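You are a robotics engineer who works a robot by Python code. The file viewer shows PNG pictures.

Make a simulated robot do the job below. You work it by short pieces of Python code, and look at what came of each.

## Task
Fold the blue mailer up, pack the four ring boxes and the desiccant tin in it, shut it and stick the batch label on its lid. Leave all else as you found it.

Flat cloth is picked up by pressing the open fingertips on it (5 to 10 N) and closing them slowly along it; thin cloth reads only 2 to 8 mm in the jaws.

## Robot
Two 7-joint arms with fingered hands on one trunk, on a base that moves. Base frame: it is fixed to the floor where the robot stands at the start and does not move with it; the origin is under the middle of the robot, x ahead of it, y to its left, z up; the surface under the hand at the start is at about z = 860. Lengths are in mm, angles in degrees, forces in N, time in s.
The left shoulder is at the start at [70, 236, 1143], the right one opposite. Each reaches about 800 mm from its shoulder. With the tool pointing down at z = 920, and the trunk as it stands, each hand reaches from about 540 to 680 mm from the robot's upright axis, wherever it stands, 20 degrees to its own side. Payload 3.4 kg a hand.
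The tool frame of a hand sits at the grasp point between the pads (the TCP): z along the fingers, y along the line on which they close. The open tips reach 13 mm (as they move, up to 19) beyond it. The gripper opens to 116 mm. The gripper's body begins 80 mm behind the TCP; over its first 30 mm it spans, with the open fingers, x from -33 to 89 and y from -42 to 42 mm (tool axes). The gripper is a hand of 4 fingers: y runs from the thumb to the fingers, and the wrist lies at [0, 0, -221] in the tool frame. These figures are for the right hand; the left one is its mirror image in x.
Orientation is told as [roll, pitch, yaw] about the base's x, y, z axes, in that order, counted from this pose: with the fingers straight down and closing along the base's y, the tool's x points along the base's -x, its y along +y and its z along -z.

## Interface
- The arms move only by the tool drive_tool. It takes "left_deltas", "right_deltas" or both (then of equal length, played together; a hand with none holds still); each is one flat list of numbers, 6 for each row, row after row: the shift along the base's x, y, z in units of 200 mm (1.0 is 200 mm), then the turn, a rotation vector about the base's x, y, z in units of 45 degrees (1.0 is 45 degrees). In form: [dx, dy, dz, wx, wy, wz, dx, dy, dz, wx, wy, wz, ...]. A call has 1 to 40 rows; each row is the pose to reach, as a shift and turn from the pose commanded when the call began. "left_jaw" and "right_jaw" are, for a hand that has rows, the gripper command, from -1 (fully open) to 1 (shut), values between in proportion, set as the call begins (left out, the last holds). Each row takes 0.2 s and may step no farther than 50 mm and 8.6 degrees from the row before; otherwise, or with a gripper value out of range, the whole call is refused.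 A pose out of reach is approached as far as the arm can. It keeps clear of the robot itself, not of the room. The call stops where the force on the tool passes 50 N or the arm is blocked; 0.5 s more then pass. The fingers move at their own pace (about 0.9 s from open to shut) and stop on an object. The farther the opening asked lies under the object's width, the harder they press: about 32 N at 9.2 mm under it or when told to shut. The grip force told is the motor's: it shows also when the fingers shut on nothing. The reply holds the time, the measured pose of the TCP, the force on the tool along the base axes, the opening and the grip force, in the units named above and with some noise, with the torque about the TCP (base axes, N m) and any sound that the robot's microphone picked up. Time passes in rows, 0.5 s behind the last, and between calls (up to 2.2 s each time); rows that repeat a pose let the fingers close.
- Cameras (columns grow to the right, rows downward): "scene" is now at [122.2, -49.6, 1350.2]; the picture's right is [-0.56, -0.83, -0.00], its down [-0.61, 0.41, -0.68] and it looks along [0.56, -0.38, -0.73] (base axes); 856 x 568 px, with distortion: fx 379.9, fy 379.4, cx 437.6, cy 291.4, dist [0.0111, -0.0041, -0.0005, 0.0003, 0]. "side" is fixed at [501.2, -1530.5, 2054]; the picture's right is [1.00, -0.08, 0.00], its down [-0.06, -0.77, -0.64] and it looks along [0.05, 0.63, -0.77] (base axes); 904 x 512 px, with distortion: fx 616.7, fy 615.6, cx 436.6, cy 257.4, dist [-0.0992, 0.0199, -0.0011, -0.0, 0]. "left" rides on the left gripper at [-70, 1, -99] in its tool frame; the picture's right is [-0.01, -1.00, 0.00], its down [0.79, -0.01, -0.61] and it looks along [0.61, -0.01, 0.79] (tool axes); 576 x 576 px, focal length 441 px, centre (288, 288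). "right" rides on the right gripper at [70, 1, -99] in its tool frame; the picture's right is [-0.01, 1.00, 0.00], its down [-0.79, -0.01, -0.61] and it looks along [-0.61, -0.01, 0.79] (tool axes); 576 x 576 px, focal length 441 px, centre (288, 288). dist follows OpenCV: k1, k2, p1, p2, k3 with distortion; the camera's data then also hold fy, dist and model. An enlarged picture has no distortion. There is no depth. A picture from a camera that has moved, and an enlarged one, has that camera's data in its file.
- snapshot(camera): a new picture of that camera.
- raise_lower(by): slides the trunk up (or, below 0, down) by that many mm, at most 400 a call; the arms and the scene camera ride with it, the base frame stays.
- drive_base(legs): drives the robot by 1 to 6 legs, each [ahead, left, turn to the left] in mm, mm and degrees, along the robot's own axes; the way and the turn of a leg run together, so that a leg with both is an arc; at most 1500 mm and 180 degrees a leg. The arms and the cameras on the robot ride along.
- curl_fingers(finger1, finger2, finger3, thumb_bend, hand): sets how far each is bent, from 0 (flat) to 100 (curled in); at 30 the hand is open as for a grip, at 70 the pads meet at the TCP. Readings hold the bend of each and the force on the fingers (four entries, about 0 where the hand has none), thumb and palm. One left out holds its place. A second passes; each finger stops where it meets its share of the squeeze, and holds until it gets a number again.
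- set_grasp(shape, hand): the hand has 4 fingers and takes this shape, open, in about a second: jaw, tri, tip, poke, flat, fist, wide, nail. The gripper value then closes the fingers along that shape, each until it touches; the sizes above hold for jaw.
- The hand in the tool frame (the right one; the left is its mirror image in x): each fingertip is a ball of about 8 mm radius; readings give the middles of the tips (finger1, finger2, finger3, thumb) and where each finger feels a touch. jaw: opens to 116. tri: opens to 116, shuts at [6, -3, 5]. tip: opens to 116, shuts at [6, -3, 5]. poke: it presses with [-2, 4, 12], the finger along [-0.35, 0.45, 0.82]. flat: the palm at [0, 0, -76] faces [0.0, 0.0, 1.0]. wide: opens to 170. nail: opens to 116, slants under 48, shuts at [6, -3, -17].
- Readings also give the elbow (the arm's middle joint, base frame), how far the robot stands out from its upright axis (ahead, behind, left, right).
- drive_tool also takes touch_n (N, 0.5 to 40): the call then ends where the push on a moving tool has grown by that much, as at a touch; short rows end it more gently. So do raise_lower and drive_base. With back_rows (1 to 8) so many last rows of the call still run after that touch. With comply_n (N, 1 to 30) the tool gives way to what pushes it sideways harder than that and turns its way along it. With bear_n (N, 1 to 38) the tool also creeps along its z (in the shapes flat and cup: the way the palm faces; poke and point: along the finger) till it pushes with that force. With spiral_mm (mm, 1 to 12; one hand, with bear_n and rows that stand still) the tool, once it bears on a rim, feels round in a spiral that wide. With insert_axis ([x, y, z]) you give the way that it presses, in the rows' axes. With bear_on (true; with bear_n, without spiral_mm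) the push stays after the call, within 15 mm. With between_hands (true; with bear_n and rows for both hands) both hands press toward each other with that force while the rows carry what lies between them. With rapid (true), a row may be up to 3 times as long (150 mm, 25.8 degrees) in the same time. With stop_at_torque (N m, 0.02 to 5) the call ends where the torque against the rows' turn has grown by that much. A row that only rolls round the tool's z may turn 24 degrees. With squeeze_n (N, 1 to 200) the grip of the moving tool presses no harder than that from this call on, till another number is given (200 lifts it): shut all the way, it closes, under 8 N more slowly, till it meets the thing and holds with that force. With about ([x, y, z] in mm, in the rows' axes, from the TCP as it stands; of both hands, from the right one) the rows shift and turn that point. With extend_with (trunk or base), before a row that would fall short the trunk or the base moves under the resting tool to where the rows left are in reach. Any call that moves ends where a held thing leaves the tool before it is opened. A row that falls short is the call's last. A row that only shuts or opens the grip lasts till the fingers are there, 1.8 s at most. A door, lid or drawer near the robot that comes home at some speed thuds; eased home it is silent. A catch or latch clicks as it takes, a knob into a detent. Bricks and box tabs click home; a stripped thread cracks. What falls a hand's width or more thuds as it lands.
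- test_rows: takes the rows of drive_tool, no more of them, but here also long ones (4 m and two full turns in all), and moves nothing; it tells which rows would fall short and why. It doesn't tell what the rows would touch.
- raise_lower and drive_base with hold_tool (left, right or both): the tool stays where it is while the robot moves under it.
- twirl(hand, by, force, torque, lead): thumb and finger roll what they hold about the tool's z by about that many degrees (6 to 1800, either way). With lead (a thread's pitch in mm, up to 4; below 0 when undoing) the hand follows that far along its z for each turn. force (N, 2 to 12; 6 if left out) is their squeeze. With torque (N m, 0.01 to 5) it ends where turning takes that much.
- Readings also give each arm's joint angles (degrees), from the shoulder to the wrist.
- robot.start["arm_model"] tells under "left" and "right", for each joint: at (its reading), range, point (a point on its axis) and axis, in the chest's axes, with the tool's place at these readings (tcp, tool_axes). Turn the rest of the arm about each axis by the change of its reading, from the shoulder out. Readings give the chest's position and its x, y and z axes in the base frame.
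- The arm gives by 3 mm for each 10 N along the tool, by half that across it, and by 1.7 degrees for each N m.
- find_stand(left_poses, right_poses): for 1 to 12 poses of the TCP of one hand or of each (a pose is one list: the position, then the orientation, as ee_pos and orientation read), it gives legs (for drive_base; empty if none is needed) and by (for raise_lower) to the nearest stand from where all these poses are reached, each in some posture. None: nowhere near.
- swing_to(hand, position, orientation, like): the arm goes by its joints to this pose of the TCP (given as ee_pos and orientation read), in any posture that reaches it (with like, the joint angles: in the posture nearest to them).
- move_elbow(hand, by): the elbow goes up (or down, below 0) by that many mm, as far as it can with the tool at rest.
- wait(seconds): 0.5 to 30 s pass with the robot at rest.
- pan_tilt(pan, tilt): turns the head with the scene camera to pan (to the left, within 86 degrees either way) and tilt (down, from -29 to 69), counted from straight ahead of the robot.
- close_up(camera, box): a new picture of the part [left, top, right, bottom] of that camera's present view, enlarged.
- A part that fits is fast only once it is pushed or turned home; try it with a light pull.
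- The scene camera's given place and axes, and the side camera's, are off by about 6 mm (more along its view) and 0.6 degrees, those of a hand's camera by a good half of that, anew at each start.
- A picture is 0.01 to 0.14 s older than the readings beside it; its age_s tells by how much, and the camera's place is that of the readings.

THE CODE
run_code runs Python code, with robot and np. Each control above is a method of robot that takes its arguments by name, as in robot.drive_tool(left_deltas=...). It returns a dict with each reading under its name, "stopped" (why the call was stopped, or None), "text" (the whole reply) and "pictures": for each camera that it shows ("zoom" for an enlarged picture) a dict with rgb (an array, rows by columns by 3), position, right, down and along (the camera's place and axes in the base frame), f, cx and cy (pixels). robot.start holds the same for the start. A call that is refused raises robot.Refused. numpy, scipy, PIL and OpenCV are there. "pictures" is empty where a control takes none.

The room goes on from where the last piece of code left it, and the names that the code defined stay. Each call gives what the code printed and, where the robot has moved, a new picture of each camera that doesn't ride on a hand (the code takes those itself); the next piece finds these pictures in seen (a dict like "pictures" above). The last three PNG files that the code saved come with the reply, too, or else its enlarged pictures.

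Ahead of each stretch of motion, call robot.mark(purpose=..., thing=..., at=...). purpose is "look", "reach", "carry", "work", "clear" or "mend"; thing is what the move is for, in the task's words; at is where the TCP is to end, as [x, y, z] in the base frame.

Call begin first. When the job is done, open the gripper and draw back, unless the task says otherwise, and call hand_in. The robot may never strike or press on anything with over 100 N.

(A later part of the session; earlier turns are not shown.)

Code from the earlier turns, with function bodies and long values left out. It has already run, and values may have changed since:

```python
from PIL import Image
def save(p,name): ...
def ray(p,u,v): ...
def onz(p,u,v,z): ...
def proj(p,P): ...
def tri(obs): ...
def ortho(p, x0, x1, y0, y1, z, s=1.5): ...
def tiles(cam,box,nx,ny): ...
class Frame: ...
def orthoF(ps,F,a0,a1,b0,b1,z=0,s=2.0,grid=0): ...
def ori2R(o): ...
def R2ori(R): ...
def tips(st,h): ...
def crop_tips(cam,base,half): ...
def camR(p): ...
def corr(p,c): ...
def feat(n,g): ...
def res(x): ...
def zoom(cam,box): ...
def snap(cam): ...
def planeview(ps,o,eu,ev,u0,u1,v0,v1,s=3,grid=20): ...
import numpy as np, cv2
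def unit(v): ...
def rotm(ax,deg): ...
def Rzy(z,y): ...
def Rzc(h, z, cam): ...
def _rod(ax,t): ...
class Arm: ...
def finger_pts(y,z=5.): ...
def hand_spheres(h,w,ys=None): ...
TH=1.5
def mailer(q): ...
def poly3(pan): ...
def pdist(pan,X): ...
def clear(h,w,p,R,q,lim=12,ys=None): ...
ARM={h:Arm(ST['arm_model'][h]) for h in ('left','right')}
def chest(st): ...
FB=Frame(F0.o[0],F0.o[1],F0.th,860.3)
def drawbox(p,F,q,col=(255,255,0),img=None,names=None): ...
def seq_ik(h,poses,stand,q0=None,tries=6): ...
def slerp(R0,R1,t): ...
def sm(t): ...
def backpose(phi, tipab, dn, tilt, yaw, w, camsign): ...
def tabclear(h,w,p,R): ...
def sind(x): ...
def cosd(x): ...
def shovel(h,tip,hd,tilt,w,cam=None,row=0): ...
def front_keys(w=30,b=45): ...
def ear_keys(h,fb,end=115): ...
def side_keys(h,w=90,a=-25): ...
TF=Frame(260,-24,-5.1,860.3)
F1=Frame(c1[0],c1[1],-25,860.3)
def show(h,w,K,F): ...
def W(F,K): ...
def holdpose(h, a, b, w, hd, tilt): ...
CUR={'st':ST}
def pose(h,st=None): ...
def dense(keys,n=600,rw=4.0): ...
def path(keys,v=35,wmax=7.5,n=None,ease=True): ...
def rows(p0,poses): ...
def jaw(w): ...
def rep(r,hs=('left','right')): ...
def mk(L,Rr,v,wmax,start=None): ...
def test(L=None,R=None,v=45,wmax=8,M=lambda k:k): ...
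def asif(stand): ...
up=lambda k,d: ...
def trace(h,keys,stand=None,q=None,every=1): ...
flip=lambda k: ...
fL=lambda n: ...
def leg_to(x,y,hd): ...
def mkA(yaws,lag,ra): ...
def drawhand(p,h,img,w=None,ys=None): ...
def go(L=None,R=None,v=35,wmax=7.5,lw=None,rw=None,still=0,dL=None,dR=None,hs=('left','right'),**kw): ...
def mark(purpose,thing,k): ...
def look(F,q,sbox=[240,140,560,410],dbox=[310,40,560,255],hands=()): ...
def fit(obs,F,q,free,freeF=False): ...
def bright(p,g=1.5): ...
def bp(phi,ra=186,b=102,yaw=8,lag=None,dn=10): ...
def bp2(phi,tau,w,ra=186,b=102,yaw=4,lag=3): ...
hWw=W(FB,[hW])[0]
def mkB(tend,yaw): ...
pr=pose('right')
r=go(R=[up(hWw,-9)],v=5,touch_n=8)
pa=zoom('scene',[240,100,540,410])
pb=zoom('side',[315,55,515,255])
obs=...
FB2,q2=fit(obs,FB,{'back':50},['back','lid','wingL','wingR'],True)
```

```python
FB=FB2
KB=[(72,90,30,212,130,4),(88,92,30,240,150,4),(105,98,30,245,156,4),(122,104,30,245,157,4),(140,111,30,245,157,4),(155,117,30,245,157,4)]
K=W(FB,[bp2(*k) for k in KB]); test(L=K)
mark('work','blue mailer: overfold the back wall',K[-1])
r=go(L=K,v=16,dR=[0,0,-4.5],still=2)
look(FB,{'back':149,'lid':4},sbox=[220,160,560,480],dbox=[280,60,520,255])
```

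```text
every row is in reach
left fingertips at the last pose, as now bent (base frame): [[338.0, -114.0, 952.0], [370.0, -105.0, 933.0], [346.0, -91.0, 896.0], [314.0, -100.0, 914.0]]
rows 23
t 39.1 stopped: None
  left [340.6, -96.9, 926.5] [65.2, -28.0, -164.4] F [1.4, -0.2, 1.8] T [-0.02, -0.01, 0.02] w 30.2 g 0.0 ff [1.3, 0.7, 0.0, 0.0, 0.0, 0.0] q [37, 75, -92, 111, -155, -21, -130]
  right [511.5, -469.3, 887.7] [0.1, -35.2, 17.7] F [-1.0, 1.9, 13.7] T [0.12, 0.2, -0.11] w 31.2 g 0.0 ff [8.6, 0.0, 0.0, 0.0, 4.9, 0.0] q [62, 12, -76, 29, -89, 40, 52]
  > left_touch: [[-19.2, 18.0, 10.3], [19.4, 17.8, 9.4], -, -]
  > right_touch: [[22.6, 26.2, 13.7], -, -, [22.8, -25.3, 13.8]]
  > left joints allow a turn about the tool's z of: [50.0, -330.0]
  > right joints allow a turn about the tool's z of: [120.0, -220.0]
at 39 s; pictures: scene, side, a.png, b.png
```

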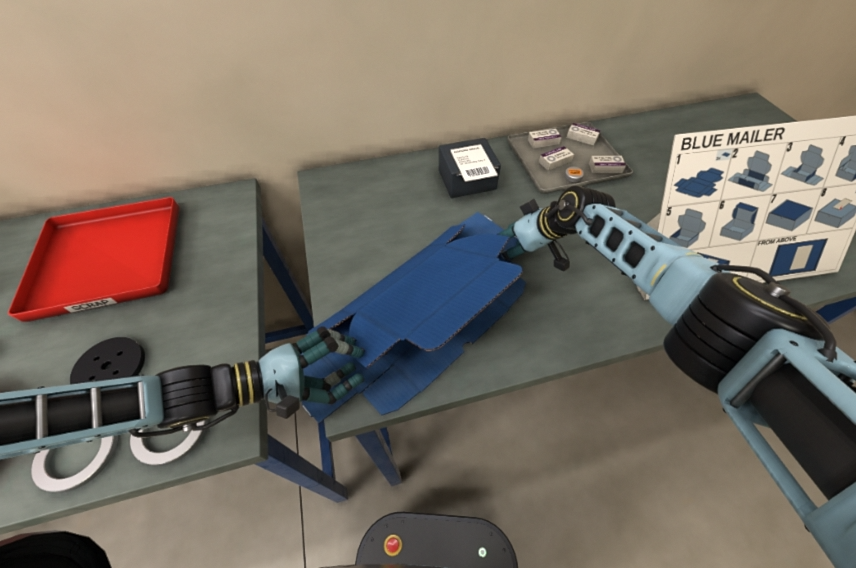

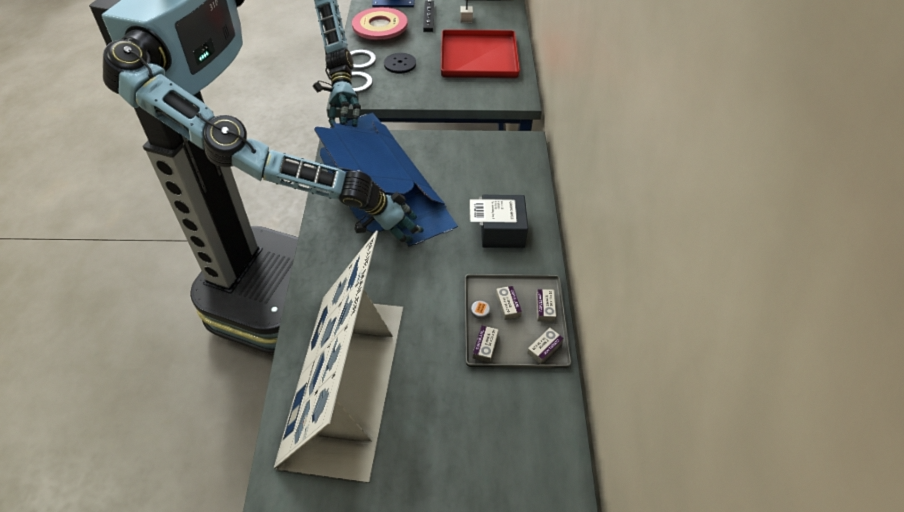

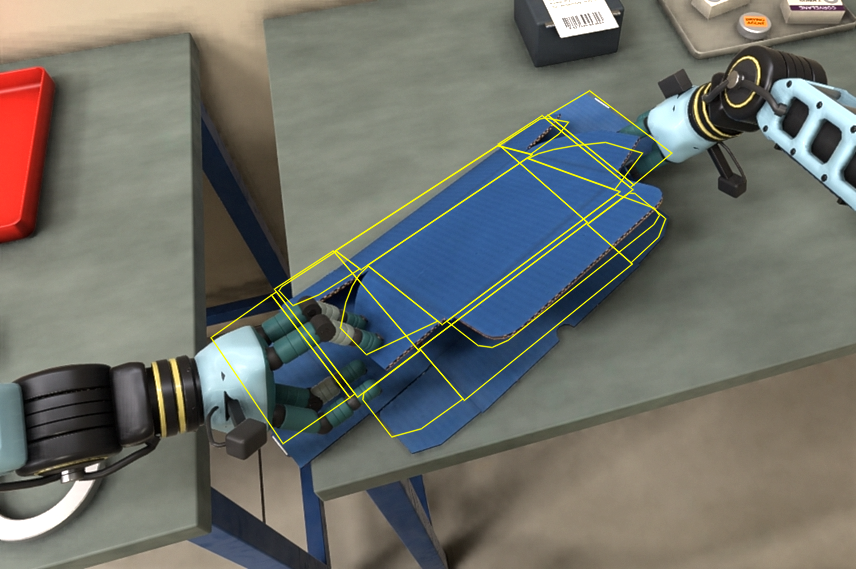

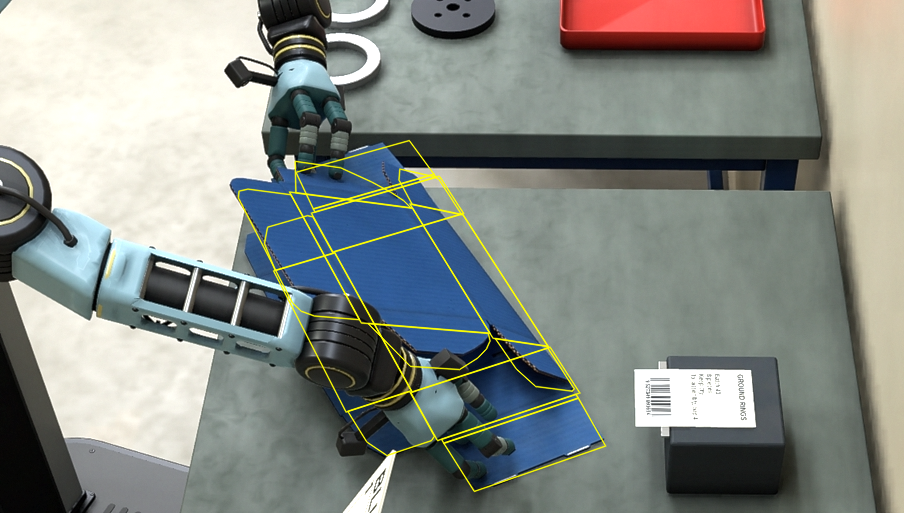

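```python
pa=zoom('scene',[270,200,550,430]); Image.fromarray(bright(pa,1.9)).save('a.png')
pb=zoom('side',[305,95,475,255]); Image.fromarray(bright(pb,1.9)).save('b.png')
pc=snap('left'); Image.fromarray(bright(pc,1.6)).save('c.png')
```

```text
at 39 s; pictures: a.png, b.png, c.png
```

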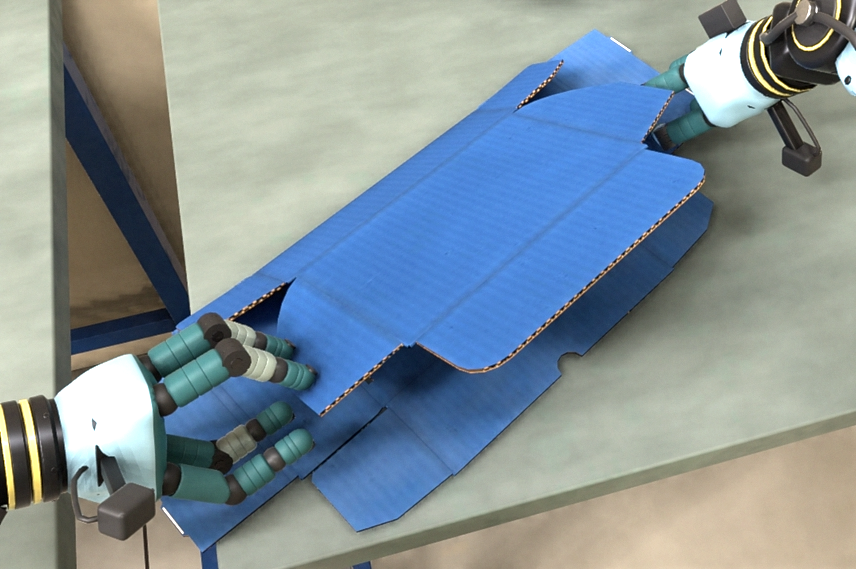

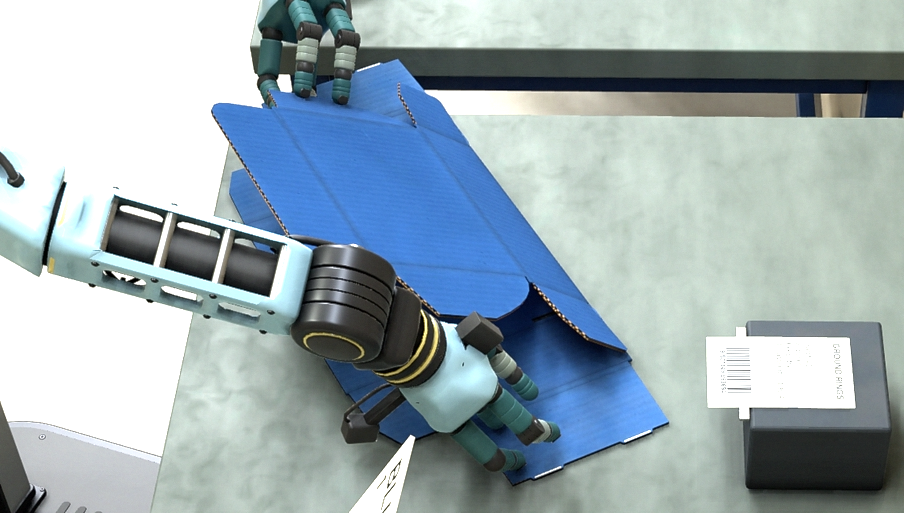

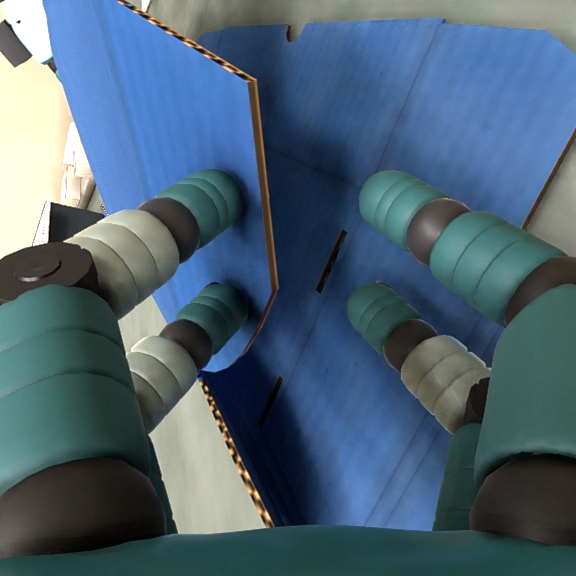

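```python
obs=[(pa,'inL',(-71.7,271.6,1.5),(201,551)),(pa,'inR',(71.7,-271.6,1.5),(593,29)),(pa,'earFL',(-133,191.5,1.5),(358,531)),(pa,'front',(-150,118,1.5),(453,475)),
(pa,'earBR',(133,-191.5,0),(562,61)),(pa,'wingR',(273.4,-173.4,0),(672,94)),(pa,'wingL',(273.4,173.4,0),(321,413)),(pa,'lid',(302.6,110,0),(412,344)),(pa,'back',(151,118,0),(286,284)),
(pb,'inL',(71.7,271.6,1.5),(397,60)),(pb,'inR',(71.7,-271.6,1.5),(668,424)),(pb,'inR',(-71.7,-271.6,1.5),(514,486)),(pb,'earBL',(133,191.5,0),(399,84)),(pb,'wingL',(273.4,173.4,0),(271,93)),(pb,'back',(151,-118,0),(531,283)),(pc,'wingL',(273.4,173.4,0),(254,80))]
FB3,q3=fit(obs,FB,{'back':140},['back','lid','wingL','wingR'],True)
R_,t_,_=mailer(q3)['wingL']; print((FB3.l(tips(CUR['st'],'left'))-t_)@R_)
print(FB3.l(tips(CUR['st'],'right')))
```

```text
{'back': np.float64(136.2), 'lid': np.float64(14.8), 'wingL': np.float64(18.1), 'wingR': np.float64(2.0)} [ 459.4 -234.7  860.3] 23.9 err [0.8 1.4 1.  1.6 2.8 0.8 0.7 2.1 2.5 1.  2.7 1.7 2.2 2.3 1.9 1.1]
[[247.2 161.1  -8.8]
 [209.9 156.8  -7.8]
 [206.2 189.8  24.6]
 [243.5 194.   22.4]]
[[ -57.4 -209.9   12.3]
 [ -27.  -214.2   34.2]
 [ -31.4 -261.8   34.2]
 [ -62.2 -257.8   12.6]]
at 39 s; pictures: none, as the robot has not moved
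```

```python
FB=FB3
K=W(FB,[bp2(*k) for k in [(135,108,30,235,156,4),(115,101,30,240,155,4),(96,95,30,243,154,4)]])
mark('work','blue mailer: let the back wall rise',K[-1])
r=go(L=K,v=20,still=3)
look(FB,{'back':92,'lid':3},sbox=[220,60,560,440],dbox=[300,10,550,255])
```

```text
rows 14
t 42.9 stopped: None
  left [438.4, -66.9, 1024.8] [136.5, -85.0, 152.3] F [0.5, 0.2, 0.1] T [0.0, 0.02, 0.03] w 30.8 g 0.0 ff [0.0, 0.3, 0.0, 0.0, 0.1, 0.1] q [35, 77, -86, 105, -130, -48, -86]
  right [511.5, -469.7, 887.2] [-0.2, -35.3, 17.8] F [-1.7, -0.1, 14.1] T [-0.11, 0.15, -0.16] w 31.1 g 0.1 ff [5.6, 0.0, 0.0, 0.1, 8.8, 0.0] q [62, 12, -76, 29, -89, 40, 52]
  > right_touch: [[23.0, 27.3, 13.6], -, -, [23.0, -26.7, 13.9]]
  > left joints allow a turn about the tool's z of: [90.0, -260.0]
at 43 s; pictures: scene, side, a.png, b.png
```

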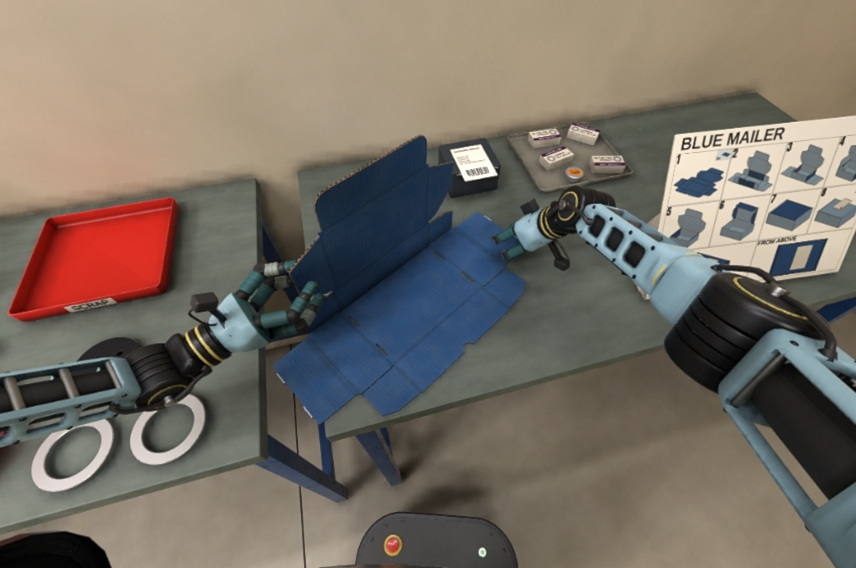

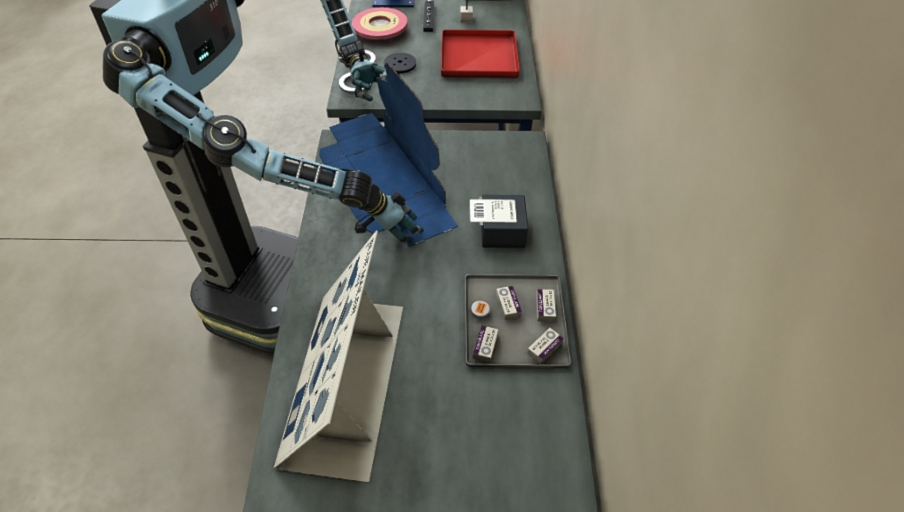

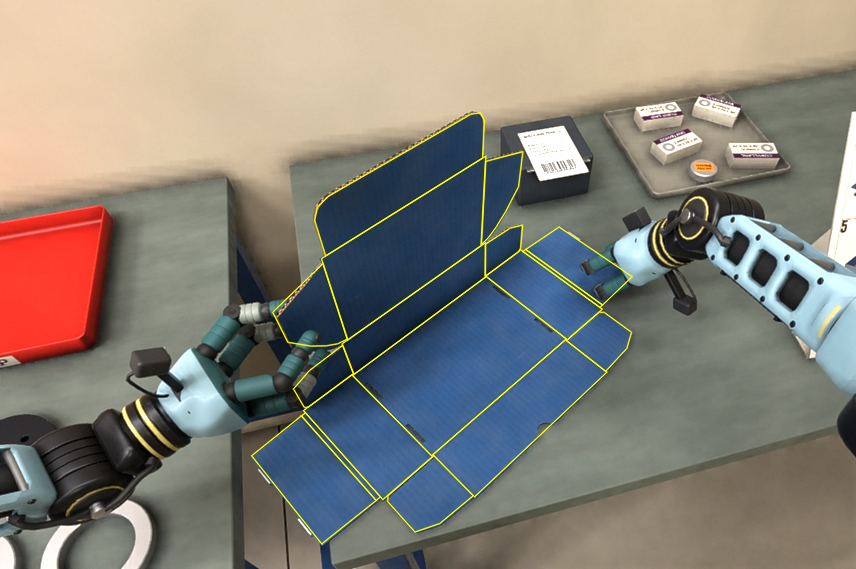

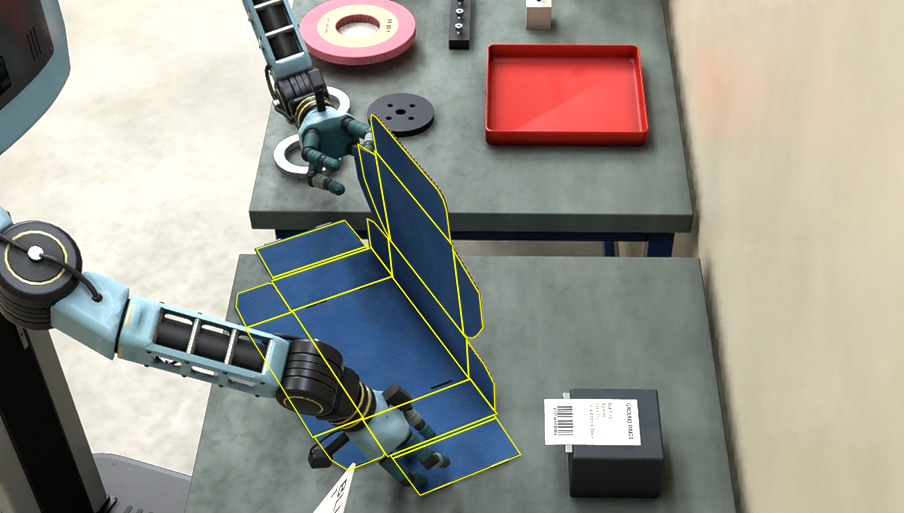

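```python
def front_keys(w=30,b=62,end=146,hd=-18,cam=None):
    K=[((-178,b,30),38,0),((-170,b,-6),38,0),((-141,b,-12),38,0)]
    for phi in (15,35,55,75,95,115,132,end):
        r=58; K.append(((-78-r*cosd(phi)-8.0*sind(phi),b+phi/10,TH+r*sind(phi)-8.0*cosd(phi)),np.interp(phi,[0,50,100,150],[38,48,46,36]),phi))
    return [(shovel('left',k[0],hd,k[1],w,cam),{'front':k[2],'back':81}) for k in K]
def hands_gap(kl,wl,kr,wr):
    S1,N1=hand_spheres('left',wl);S2,N2=hand_spheres('right',wr)
    X1=S1[:,:3]@kl[1].T+kl[0];X2=S2[:,:3]@kr[1].T+kr[0]
    D=np.linalg.norm(X1[:,None]-X2[None],axis=2)-S1[:,3,None]-S2[None,:,3]; i,j=np.unravel_index(D.argmin(),D.shape); return round(D.min()),N1[i],N2[j]
hC=holdpose('right',6,-42,116,0,4)
FK=front_keys(); show('left',30,FK,F1)
print([hands_gap(k[0],30,hC,116) for k in FK[4:]])
print(clear('right',116,*hC,{'front':146,'back':81},25),clear('right',116,*hC,{'front':110,'back':81},25))
def ear_keys(h,fb,bin_=78,tilt=50,z=32,cam=None):
    s=1 if h=='left' else -1; f=1 if fb=='B' else -1; out=[]
    for a,b in ((122,186),(106,178),(80,177),(55,170),(35,152),(27,130),(26,105),(26,bin_)):
        p,R=shovel(h,(f*a,s*(b+10),z-12),-s*90,tilt,0,cam); out.append((p,R))
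    return out
EK={'earFL':ear_keys('left','F'),'earBL':ear_keys('left','B')}
seqL=W(F1,[k[0] for k in FK][::2]+EK['earFL'][::2]+EK['earBL'][::2]+[k[0] for k in side_keys('left')][::2])
for q0 in ([30,40,-40,110,80,-50,-10],[30,40,-40,110,-90,50,150]):
    qq=ARM['left'].ik(*(lambda c,Rc:(Rc.T@(seqL[0][0]-c),Rc.T@seqL[0][1]))(*chest(CUR['st'])),q0,it=100); print(qq)
    trace('left',seqL,q=qq[0])
hB0=W(FB,[holdpose('right',6,-42,116,0,30)])[0]
trace('right',[hB0,W(F1,[hC])[0]])
```

```text
[-164.3   57.5   48.9] {'front': 0, 'back': 81} {} {}
[-156.3   57.5   12.9] {'front': 0, 'back': 81} {'front': (6.7, 'f3 tip')} {}
[-127.3   57.5    6.9] {'front': 0, 'back': 81} {'front': (-3.2, 'f3 dist')} {'table': (9.1, 'f2 tip')}
[-123.3   59.4   28.4] {'front': 15, 'back': 81} {'front': (-5.1, 'f3 dist')} {'table': (9.9, 'f3 tip')}
[-118.7   61.8   48.7] {'front': 35, 'back': 81} {'front': (-5.1, 'f3 tip')} {}
[-107.4   64.1   65.5] {'front': 55, 'back': 81} {'front': (-6.1, 'f3 tip')} {}
[-90.   66.   76.4] {'front': 75, 'back': 81} {'front': (-6.7, 'f3 tip')} {}
[-69.9  67.9  80.7] {'front': 95, 'back': 81} {'front': (-6.6, 'f3 tip')} {}
[-48.6  69.6  77.5] {'front': 115, 'back': 81} {'front': (-5.9, 'f3 tip')} {}
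[-31.9  70.9  69.2] {'front': 132, 'back': 81} {'front': (-4.9, 'f3 tip')} {}
[-20.3  72.   59.1] {'front': 146, 'back': 81} {'front': (-3.8, 'f3 tip')} {}
[(69, 'f1 prox', 'cam'), (64, 'f1 dist', 'cam'), (57, 'f1 dist', 'cam'), (55, 'f1 dist', 'cam'), (41, 'f1 tip', 'f1 prox'), (28, 'f1 tip', 'f1 prox'), (20, 'f1 tip', 'f1 prox')]
{'base': (1.0, 'f1 tip'), 'front': (11.9, 'f1 dist'), 'lid': (22.1, 'block'), 'earFR': (19.3, 'f4 dist'), 'outR': (6.4, 'f4 tip')} {'base': (1.0, 'f1 tip'), 'lid': (22.1, 'block'), 'outR': (6.4, 'f4 tip')}
(array([-16.6,  35.2, -61.6, 136.3, -28.2, -73.1,  51.2]), np.float64(0.05654679530488414), np.float64(0.007546552108282147))
0 [-16  36 -62 136 -28 -73  52] err 0 marg 8 elbow [ 107.9  255.5 1069.7]
1 [-10  34 -60 126 -23 -67  53] err 0 marg 9 elbow [ 125.9  239.8 1062.1]
2 [-11  38 -61 132 -28 -66  56] err 0 marg 12 elbow [ 130.5  254.4 1071.2]
3 [ -7  38 -58 135 -23 -67  53] err 0 marg 9 elbow [ 145.8  249.4 1070.9]
4 [  0  35 -53 131 -10 -71  46] err 0 marg 9 elbow [ 168.6  224.9 1063.4]
5 [  6  31 -51 124   1 -74  42] err 0 marg 13 elbow [ 188.3  200.1 1059.5]
6 [ 13  75 -58 110 122 -40 -97] err 0 marg 15 elbow [ 236.3  329.  1214.2]
7 [  5  63 -40 103 109 -52 -89] err 0 marg 34 elbow [ 226.1  308.8 1164.4]
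8 [ 10  50 -35  96  99 -61 -83] err 0 marg 41 elbow [ 230.7  267.2 1121.5]
9 [ 13  43 -37  96  91 -61 -77] err 0 marg 48 elbow [ 231.8  238.9 1101. ]
10 [  45   25  -38   38   96  -80 -103] err 0 marg 35 elbow [ 316.3  118.7 1137.1]
11 [ 33  34 -37  61  97 -75 -94] err 0 marg 36 elbow [ 287.8  172.7 1115.1]
12 [ 22  39 -35  78  96 -70 -86] err 0 marg 40 elbow [ 260.2  208.4 1104.7]
13 [ 22  36 -38  83  91 -66 -80] err 0 marg 45 elbow [ 254.7  197.4 1095.3]
14 [  5  56 -21  88 107 -75 -93] err 0 marg 40 elbow [ 226.9  291.  1142.3]
15 [  6  50 -22  88 101 -72 -92] err 0 marg 41 elbow [ 221.7  273.5 1120.7]
16 [  5  53 -16  97 107 -76 -84] err 0 marg 39 elbow [ 224.9  285.  1134.3]
17 [ 20  47 -28 111  98 -71 -59] err 0 marg 33 elbow [ 258.6  244.8 1126.2]
18 [ 35  40 -48 111  80 -70 -41] err 0 marg 32 elbow [ 294.   195.  1131.1]
19 [ 54  27 -76  99  64 -78 -23] err 0 marg 34 elbow [ 330.6  109.1 1157.7]
20 [ 64  16 -95  86  64 -83 -16] err 0 marg 32 elbow [ 338.    51.2 1183.8]
(array([ -65. ,  -22. ,  -27.2,  140.5, -163. ,   38.7,  134.3]), np.float64(101.59322324445907), np.float64(25.250387931942832))
0 [ -65  -22  -27  141 -163   39  134] err 177 marg 1 elbow [-146.1   93.6 1173.8]
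1 [ -60  -22  -18  128 -163   41  138] err 163 marg 1 elbow [-133.7   92.2 1152.8]
2 [ -65  -22  -21  134 -163   36  130] err 101 marg 1 elbow [-145.2   96.3 1171.9]
3 [ -60  -22  -22  137 -163   42  136] err 100 marg 1 elbow [-133.3   90.3 1152.5]
4 [ -40  -19  -20  136 -163   59  157] err 179 marg 1 elbow [ -73.2   78.  1088.1]
5 [ -23   -7  -21  129 -163   71  171] err 188 marg 1 elbow [   4.2  103.6 1043.3]
6 [-23  41  -2 110 -93  74  93] err 121 marg 1 elbow [ 120.5  292.2 1098.5]
7 [ -7  51 -19 103 -84  64  94] err 0 marg 35 elbow [ 186.2  295.2 1120.7]
8 [  9  50 -34  96 -82  62  97] err 0 marg 41 elbow [ 228.8  266.2 1119.3]
9 [ 18  48 -46  96 -83  56 103] err 0 marg 48 elbow [ 248.7  245.6 1118.3]
10 [ 48  28 -53  38 -71  76  77] err 0 marg 36 elbow [ 324.2  125.9 1148.7]
11 [ 42  41 -59  61 -65  67  84] err 0 marg 38 elbow [ 309.6  186.8 1146.5]
12 [ 38  49 -63  78 -64  57  90] err 0 marg 49 elbow [ 296.4  224.2 1152.3]
13 [ 40  46 -68  83 -68  51  96] err 0 marg 58 elbow [ 299.6  213.2 1148.7]
14 [ 31  70 -61  88 -51  60  78] err 0 marg 55 elbow [ 266.6  303.3 1207.1]
15 [ 31  65 -63  88 -55  56  80] err 0 marg 55 elbow [ 270.4  289.3 1188.4]
16 [ 34  71 -60  97 -49  58  85] err 0 marg 47 elbow [ 269.3  304.7 1215.3]
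17 [ 48  63 -65 111 -63  51 114] err 0 marg 33 elbow [ 300.4  270.8 1213.1]
18 [ 64  50 -82 111 -84  50 140] err 0 marg 32 elbow [ 339.1  208.3 1218.5]
19 [  44   23  -63   99 -124   86  152] err 0 marg 18 elbow [ 303.9  105.2 1121.6]
20 [  47   14  -74   86 -134   96  155] err 0 marg 17 elbow [ 299.9   60.8 1123.4]
0 [  65    4  -93   53 -110   41   95] err 0 marg 27 elbow [ 128.5 -417.1 1185.2]
1 [  49   21  -75   87 -131   85  153] err 0 marg 19 elbow [  56.3 -471.2 1135.1]
at 43 s; pictures: none, as the robot has not moved
```

```python
k1=W(FB,[bp2(84,92,30,243,165,4,0)])[0]
k2=(k1[0]+FB.R@[-8,45,5],k1[1]); k3=(k1[0]+FB.R@[-50,85,10],rotm(FB.R@[1,0,0],-20)@k1[1])
mark('clear','blue mailer: lid',k3)
r=go(L=[k1,k2,k3],v=[15,15,25,30],hs=('left',))
pr=pose('right')
mark('reach','blue mailer: base, to slide it',hB0)
r=go(R=[up(pr,22),((pr[0]+hB0[0])/2+[-10,0,36],slerp(pr[1],hB0[1],.5)),up(hB0,22),up(hB0,7)],v=[12,25,35,20,10],rw=116,hs=('right',))
r=go(R=[up(hB0,-9)],v=5,touch_n=6,hs=('right',))
print(FB.l(tips(r,'right')))
look(FB,{'back':80,'lid':0},sbox=[220,60,560,440],dbox=[300,10,550,255])
```

```text
rows 10
t 45.5 stopped: None
  left [385.9, 11.7, 1036.2] [-168.2, -65.3, 99.2] F [0.5, -0.9, -0.4] T [-0.01, 0.0, 0.0] w 30.8 g 0.1 ff [0.1, 0.0, 0.0, 0.0, 0.0, 0.1] q [30, 76, -97, 97, -127, -84, -87]
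  > right_touch: [[23.4, 26.2, 13.9], -, -, [23.0, -26.5, 13.8]]
  > left joints allow a turn about the tool's z of: [80.0, -260.0]
rows 12
t 48.4 stopped: None
  right [494.9, -265.1, 888.6] [0.1, -30.0, 24.0] F [1.7, 0.0, 0.3] T [0.02, 0.01, -0.01] w 116.3 g 0.0 ff [0.0, 0.0, 0.0, 0.0, 0.0, 0.1] q [63, 5, -90, 55, -114, 43, 96]
  > right joints allow a turn about the tool's z of: [80.0, -270.0]
rows 3
t 49.6 stopped: stopped in row 3 (right hand): the force on the tool changed by as much as was asked; the commanded pose now lies on the row's line, as far along as the tool got
  right [494.0, -263.3, 884.1] [0.1, -29.8, 24.0] F [0.3, 0.3, 0.9] T [-0.03, 0.01, -0.03] w 115.7 g 0.0 ff [0.6, 0.0, 0.0, 0.0, 1.1, 0.0] q [63, 5, -90, 55, -115, 43, 96]
  > right_touch: [[22.7, 66.9, 10.4], -, -, [22.3, -67.4, 10.4]]
  > right joints allow a turn about the tool's z of: [80.0, -270.0]
  > stopped in row 3 (right hand): the force on the tool changed by as much as was asked; the commanded pose now lies on the row's line, as far along as the tool got
[[   6.    26.9    9.9]
 [  39.3   26.    28.9]
 [  39.3 -106.1   28.4]
 [   6.2 -106.9   11. ]]
at 50 s; pictures: scene, side, a.png, b.png
```

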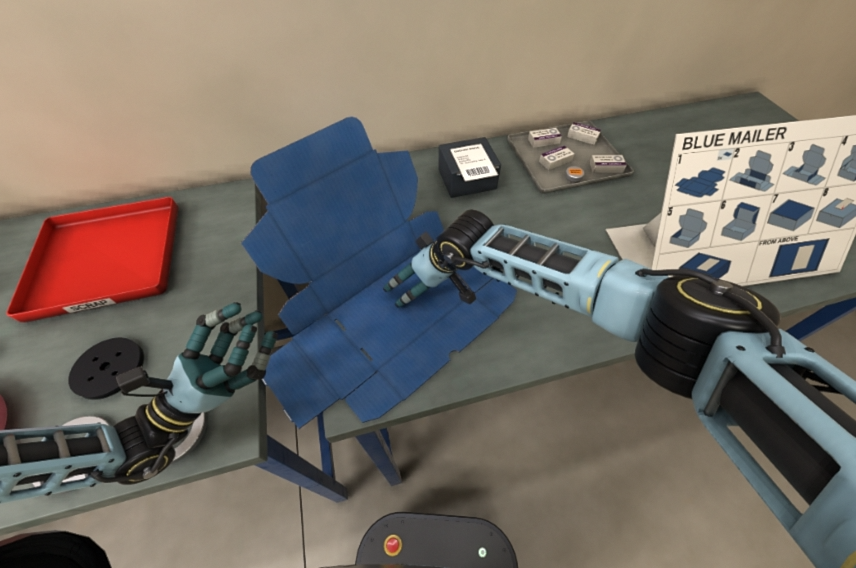

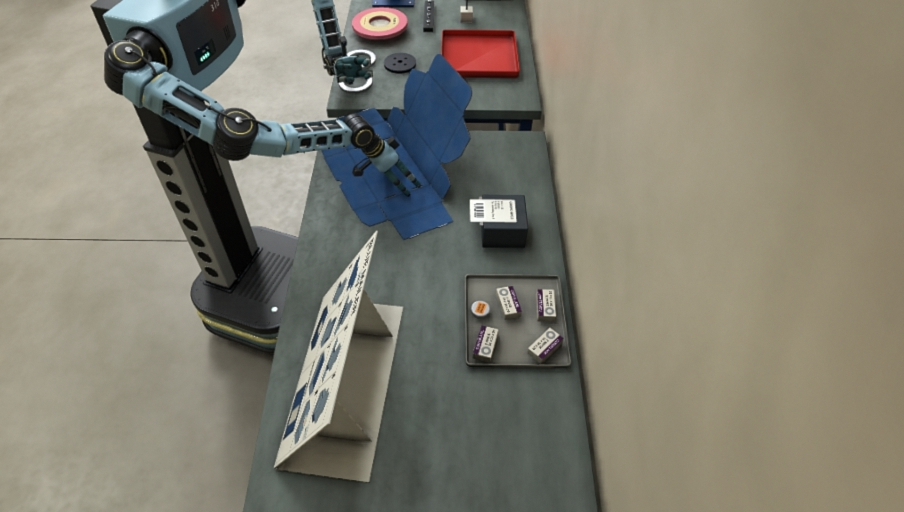

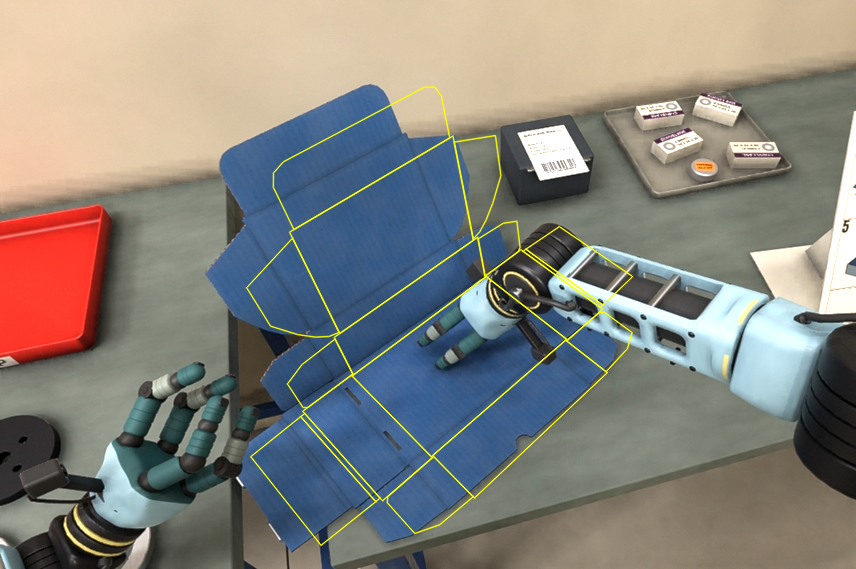

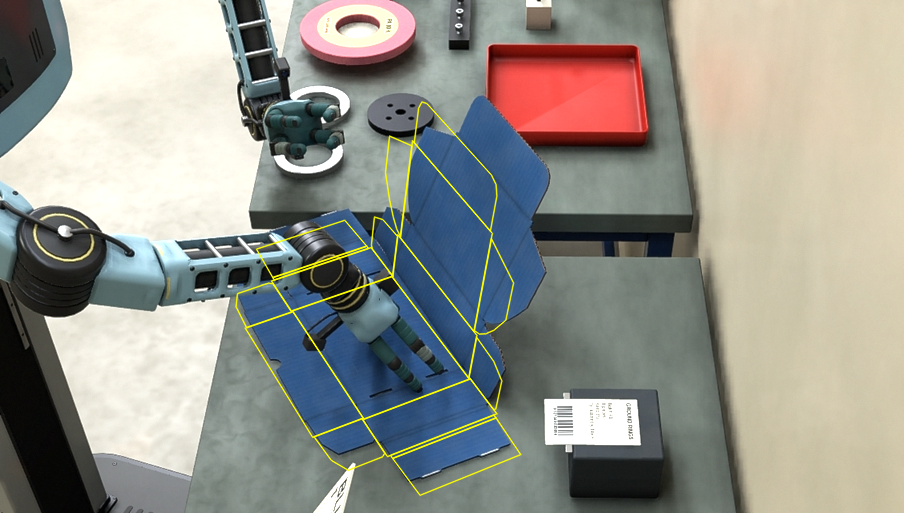

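```python
pa=zoom('scene',[230,105,540,435]); Image.fromarray(bright(pa,1.8)).save('a.png')
pb=zoom('side',[310,45,500,250]); Image.fromarray(bright(pb,1.8)).save('b.png')
```

```text
at 50 s; pictures: a.png, b.png
```

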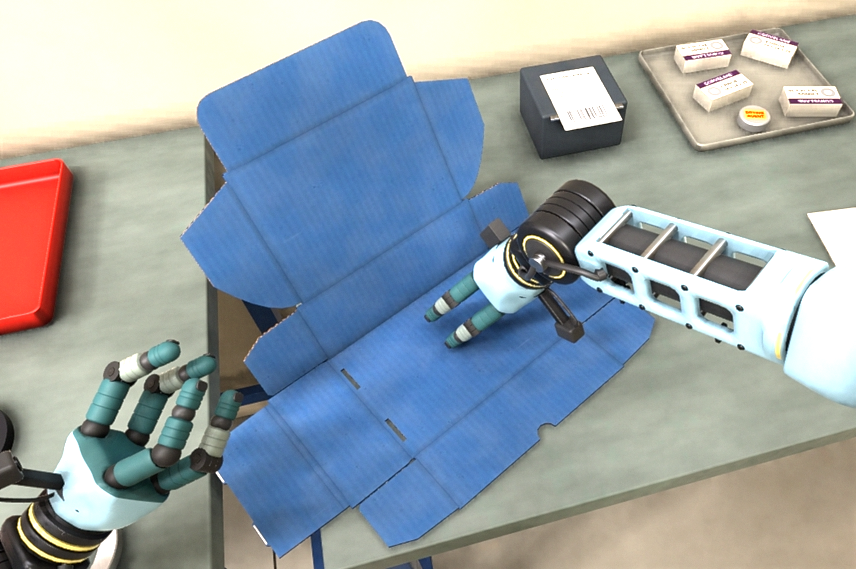

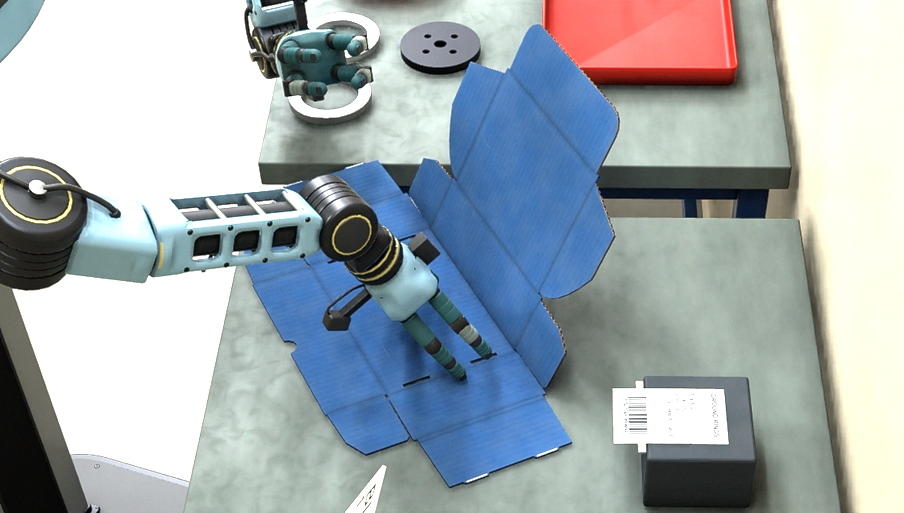

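```python
obs=[(pa,'inL',(-71.7,271.6,1.5),(280,556)),(pa,'earFL',(-133,191.5,1.5),(388,546)),(pa,'base',(-78,119,1.5),(414,459)),(pa,'base',(41,114.2,1.5),(350,379)),
(pa,'lid',(302.6,110,1.5),(223,175)),(pa,'lid',(302.6,-110,1.5),(411,76)),(pa,'back',(151,118,1.5),(297,307)),(pa,'wingR',(273.4,-173.4,1.5),(469,80)),(pa,'wingL',(273.4,173.4,1.5),(181,238)),
(pb,'inL',(71.7,271.6,1.5),(377,160)),(pb,'inR',(71.7,-271.6,1.5),(571,442)),(pb,'inR',(-71.7,-271.6,1.5),(449,486)),(pb,'base',(-41,-114.2,1.5),(417,381)),(pb,'back',(151,-118,1.5),(541,299)),(pb,'wingL',(273.4,173.4,1.5),(471,64)),(pb,'lid',(302.6,-110,1.5),(597,175))]
FB,qn=fit(obs,FB,{'back':62},['back','lid','wingL','wingR'],True)
print(FB.l(tips(CUR['st'],'right')))
print(TF.l(FB.w([[72,275,0],[-72,275,0],[41,275,0]])))
```

```text
{'back': np.float64(61.3), 'lid': np.float64(1.4), 'wingL': np.float64(3.5), 'wingR': np.float64(3.7)} [ 455.5 -210.3  860.3] 21.9 err [1.3 1.  2.1 0.9 0.4 0.6 1.1 2.  1.2 0.3 0.6 0.7 1.  0.4 2.3 2.7]
[[  -0.4    3.     9.9]
 [  32.9    3.2   28.9]
 [  37.4 -128.8   28.4]
 [   4.3 -130.7   11. ]]
[[150.4 109.5   0. ]
 [ 22.1  44.1   0. ]
 [122.8  95.4   0. ]]
at 50 s; pictures: none, as the robot has not moved
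```

```python
FM=Frame(345,-295,-20,860.3)
def onpanel(q,n,a,b,off):
    R,t,_=mailer(q)[n]; return R@[a,b,off]+t
def rowpose(h,tip,hd,tilt):
    hv=np.array([cosd(hd),sind(hd),0]); z=hv*sind(tilt)+np.array([0,0,-cosd(tilt)]); low=-hv*cosd(tilt)+np.array([0,0,-sind(tilt)])
    return np.array(tip)-low*19-z*5.5,Rzc(h,z,low)
def hook_keys(b=15):
    out=[]
    for th,ld,tilt,dep,gap in ((61,1,28,-22,12),(61,1,28,6,12),(61,1,28,22,3),(75,2,22,22,0),(90,4,14,22,0)):
        q={'back':th,'lid':ld}; E=onpanel(q,'tuck',369,b,-1); z=np.array([sind(tilt),0,-cosd(tilt)]); n=np.array([cosd(tilt),0,sind(tilt)])
        out.append((rowpose('right',E+n*(9.5+gap)+z*dep,0,tilt),q))
    for th,ld,r,tilt in ((103,7,268,5),(115,11,262,0),(123,13,245,0),(127,13,200,0),(131,12,150,0),(138,8,100,0),(147,0,62,0),(155,0,59,0),(163,0,58,0)):
        q={'back':th,'lid':ld}; n='tuck' if r>224.6 else 'lid' if r>73 else 'back'
        out.append((rowpose('right',onpanel(q,n,78+r,b,-9.5),0,tilt),q))
    return out
HK=hook_keys(); show('right',60,HK,FM)
hL=(np.array([0,238,3+13.]),Rzc('left',(0,0,-1),(0,1,0)))
print([clear('left',100,*hL,{'back':t},14) for t in (90,120,140,163)],min(hands_gap(hL,100,k[0],60) for k in HK))
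print(TF.l(FM.w([[58,257,0],[-58,257,0]])))
def rigid(k,Fa,Fb): return Fb.w(Fa.l(k[0])),Fb.R@Fa.R.T@k[1]
def Fmix(Fa,Fb,t): o=Fa.o+(Fb.o-Fa.o)*t; return Frame(o[0],o[1],Fa.th+(Fb.th-Fa.th)*t,o[2])
pr=pose('right'); D=[rigid(pr,FB,Fmix(FB,FM,t)) for t in (.25,.5,.75,1)]
for t in (0,.25,.5,.75,1): print(TF.l(Fmix(FB,FM,t).w([[72,275,0],[-72,275,0],[72,-275,0]]))[:,:2].ravel())
hLw=W(FM,[hL])[0]; pl=pose('left')
Lk=[((pl[0]+hLw[0])/2+[0,30,30],slerp(pl[1],hLw[1],.5)),up(hLw,40),hLw]
test(L=Lk,R=D+[(FM.w([-10,-40,200]),D[-1][1]),(FM.w([100,0,310]),HK[0][0][1]@np.eye(3) if 0 else FM.R@HK[0][0][1])]+W(FM,[k[0] for k in HK]))
trace('left',Lk); trace('right',D[-1:]+[(FM.w([-10,-40,200]),D[-1][1])]+W(FM,[k[0] for k in HK]))
```

```text
[239.5  15.  300.7] {'back': 61, 'lid': 1} {} {}
[252.6  15.  275.9] {'back': 61, 'lid': 1} {} {}
[252.2  15.  257.6] {'back': 61, 'lid': 1} {'tuck': (3.1, 'f1 dist')} {}
[179.5  15.  279.6] {'back': 75, 'lid': 2} {'tuck': (0.4, 'f1 dist')} {}
[ 95.4  15.  282.9] {'lid': 4} {'tuck': (0.5, 'f1 dist')} {}
[ 22.3  15.  266.3] {'back': 103, 'lid': 7} {'tuck': (0.1, 'f1 tip')} {}
[-37.3  15.  231.6] {'back': 115, 'lid': 11} {'tuck': (0.3, 'f1 tip')} {}
[-59.9  15.  194.5] {'back': 123, 'lid': 13} {'tuck': (0.4, 'f1 tip')} {}
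[-38.1  15.  154.2] {'back': 127, 'lid': 13} {'lid': (0.4, 'f1 tip')} {}
[ -6.7  15.  116. ] {'back': 131, 'lid': 12} {'lid': (0.4, 'f1 tip')} {}
[25.7 15.  78.8] {'back': 138, 'lid': 8} {'lid': (0.4, 'f1 tip')} {}
[50.2 15.  48.7] {'back': 147, 'lid': 0} {'back': (0.4, 'f1 tip'), 'lid': (5.1, 'f1 tip')} {}
[47.5 15.  40.5] {'back': 155, 'lid': 0} {'back': (0.5, 'f1 tip'), 'lid': (7.5, 'f1 tip')} {}
[44.3 15.  33. ] {'back': 163, 'lid': 0} {'back': (0.5, 'f1 tip')} {}
[{'spL': (11.7, 'f2 tip'), 'inL': (0.0, 'f1 tip')}, {'wingL': (8.1, 'block'), 'spL': (11.7, 'f2 tip'), 'inL': (0.0, 'f1 tip')}, {'spL': (11.7, 'f2 tip'), 'inL': (0.0, 'f1 tip')}, {'spL': (11.7, 'f2 tip'), 'inL': (0.0, 'f1 tip')}] (105, 'block', 'f1 prox')
[[230.9 -28.9   0. ]
 [118.8   0.9   0. ]]
[ 150.4  109.5   22.1   44.1  400.4 -380.4]
[ 176.3   92.4   38.3   51.4  333.  -434.8]
[ 202.5   65.8   59.3   50.6  260.7 -481.1]
[ 227.3   29.8   83.8   40.9  185.  -518.6]
[ 249.   -15.1  109.9   21.9  107.6 -546.6]
right hand would fall short: row 8, 9 (row 8: the arm is stretched; short by 15.0 mm and 0.0 degrees; another posture of the arm reaches the last pose; with extend_with the robot looks for a place from which the rows are in reach)
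left fingertips at the last pose, as now bent (base frame): [[410.0, -44.0, 873.0], [396.0, -80.0, 873.0], [440.0, -96.0, 872.0], [453.0, -60.0, 872.0]]
right fingertips at the last pose, as now bent (base frame): [[397.0, -229.0, 887.0], [432.0, -242.0, 887.0], [387.0, -366.0, 888.0], [352.0, -354.0, 889.0]]
0 [  16   82  -77  140  -41  -64 -111] err 0 marg 4 elbow [ 234.9  340.  1239.4]
1 [  53   50  -74  103   65  -83 -124] err 0 marg 3 elbow [ 329.7  213.3 1189.1]
2 [  59   48  -88   98   66  -73 -123] err 0 marg 34 elbow [ 338.2  202.9 1197.7]
0 [  42   35  -78  105 -158   70  157] err 0 marg 6 elbow [  -0.1 -515.  1130.7]
1 [  51   33  -63  125 -144   99  156] err 0 marg 7 elbow [  32.7 -520.8 1161.2]
2 [  93  -10  -80   27 -112   73  124] err 0 marg 13 elbow [ 176.6 -364.2 1322.4]
3 [  93  -16  -90   14 -101   67  118] err 5 marg 7 elbow [ 180.  -333.1 1316. ]
4 [  91  -16  -91   14 -102   65  119] err 5 marg 7 elbow [ 180.2 -334.  1307.4]
5 [  96    4  -91   56 -101   78  139] err 1 marg 9 elbow [ 158.3 -427.2 1328.8]
6 [100  13 -93  77 -92  84 150] err 0 marg 22 elbow [ 136.2 -464.6 1348.5]
7 [ 115   14 -112   89  -69   74  154] err 0 marg 18 elbow [ 116.1 -464.  1408.2]
8 [ 125   11 -126  101  -56   61  155] err 0 marg 17 elbow [ 105.2 -444.1 1447.1]
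9 [ 127    7 -132  106  -55   51  157] err 0 marg 15 elbow [ 110.  -426.3 1454.1]
10 [ 115    9 -129   99  -66   55  160] err 0 marg 12 elbow [ 130.4 -445.2 1402.2]
11 [  94   14 -113   89  -85   68  159] err 0 marg 12 elbow [ 136.3 -471.5 1310.3]
12 [  71   13  -90   76 -107   81  150] err 0 marg 14 elbow [ 127.2 -459.6 1215.5]
13 [  66    7  -86   63 -111   80  142] err 0 marg 23 elbow [ 132.  -434.2 1194.1]
14 [  66    7  -87   63 -112   79  142] err 0 marg 30 elbow [ 130.7 -433.3 1190.5]
15 [  64    7  -86   63 -113   79  142] err 0 marg 30 elbow [ 128.5 -432.5 1185.4]
at 50 s; pictures: scene, side
```

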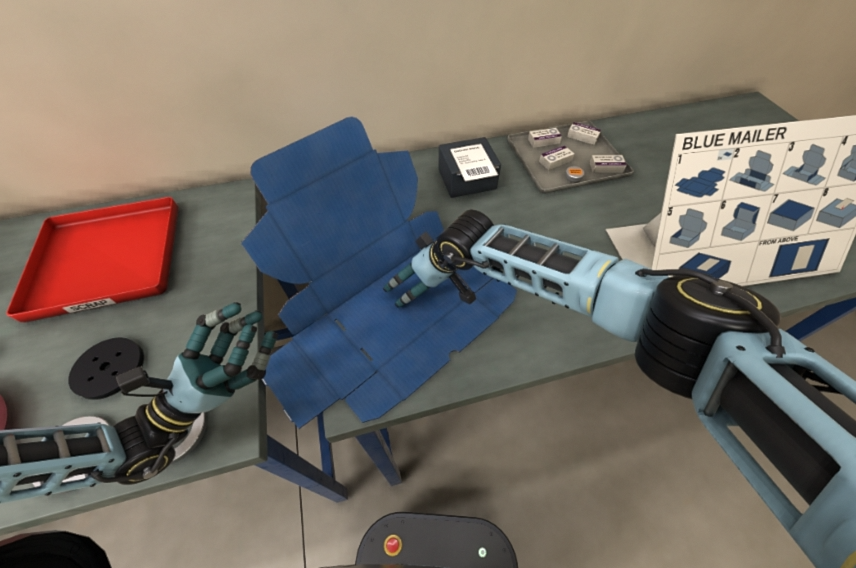

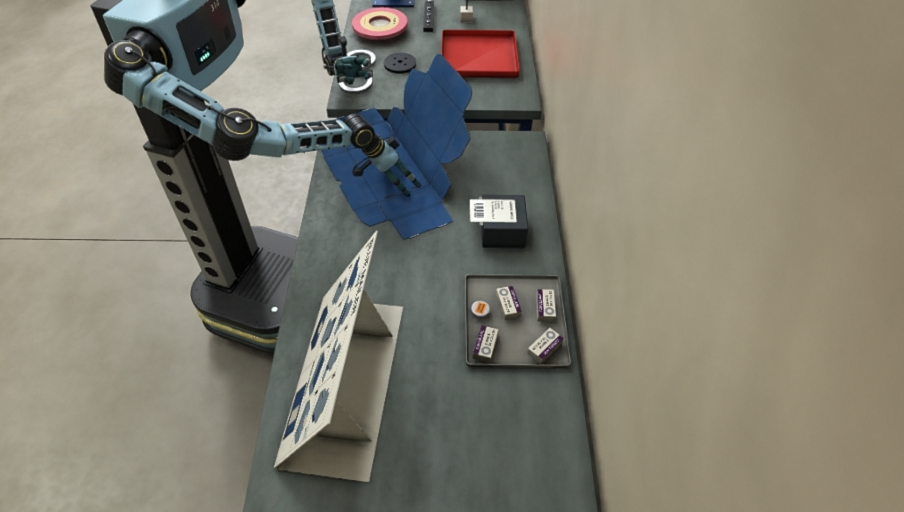

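```python
FM=Frame(335,-303,-20,860.3)
def dragkeys(h,Fa,Fb,tilt0,tilt1,dz,n=5):
    p0,R0=pose(h); T=tips(CUR['st'],h); piv=T[np.argsort(T[:,2])[:2]].mean(0); ax=R0[:,1]*np.sign(np.cross(R0[:,1],R0[:,2])@(R0[:,2]*[1,1,0])+1e-9)
    out=[]
    for t in np.linspace(0,1,n+1)[1:]:
        Q=rotm(ax,(tilt1-tilt0)*t); k=(Q@(p0-piv)+piv+[0,0,dz],Q@R0); out.append(rigid(k,Fa,Fmix(Fa,Fb,t)))
    return out
D=dragkeys('right',FB,FM,30,14,-3); print([R2ori(k[1]) for k in D[::4]])
D=[up(pose('right'),-2.8)]+D
hLw=W(FM,[hL])[0]; pl=pose('left')
Lk=[(np.array([420,10,1000.]),slerp(pl[1],hLw[1],.55)),(hLw[0]+[-3,8,45],slerp(pl[1],hLw[1],.95)),up(hLw,14)]
PP,S=mk(Lk,D,{'left':25,'right':[3,6,12,14,14,14,10]},4.5)
n=len(PP['left']); print(n)
for i in range(0,n,2):
    t=np.linalg.norm(PP['right'][i][0][:2]-pr[0][:2])/np.linalg.norm(D[-1][0][:2]-pr[0][:2]); Ft=Fmix(FB,FM,t); p,R=PP['left'][i]
    print(i,round(t,2),clear('left',100,Ft.l(p),Ft.R.T@R,{'back':61},25))
test(L=PP['left'],R=PP['right'])
```

```text
[array([  0.1, -26.6,  15.6]), array([  0.1, -13.8, -17.9])]
36
0 0.0 {}
2 0.02 {}
4 0.06 {}
6 0.1 {}
8 0.15 {}
10 0.21 {}
12 0.27 {}
14 0.33 {}
16 0.4 {}
18 0.47 {}
20 0.54 {}
22 0.61 {}
24 0.68 {}
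26 0.75 {}
28 0.82 {}
30 0.88 {}
32 0.94 {}
34 0.99 {'inL': (21.0, 'f2 tip')}
every row is in reach
left fingertips at the last pose, as now bent (base frame): [[400.0, -52.0, 887.0], [386.0, -88.0, 887.0], [430.0, -104.0, 886.0], [443.0, -68.0, 886.0]]
right fingertips at the last pose, as now bent (base frame): [[335.0, -302.0, 866.0], [370.0, -314.0, 875.0], [330.0, -440.0, 876.0], [294.0, -428.0, 867.0]]
at 50 s; pictures: scene, side
```

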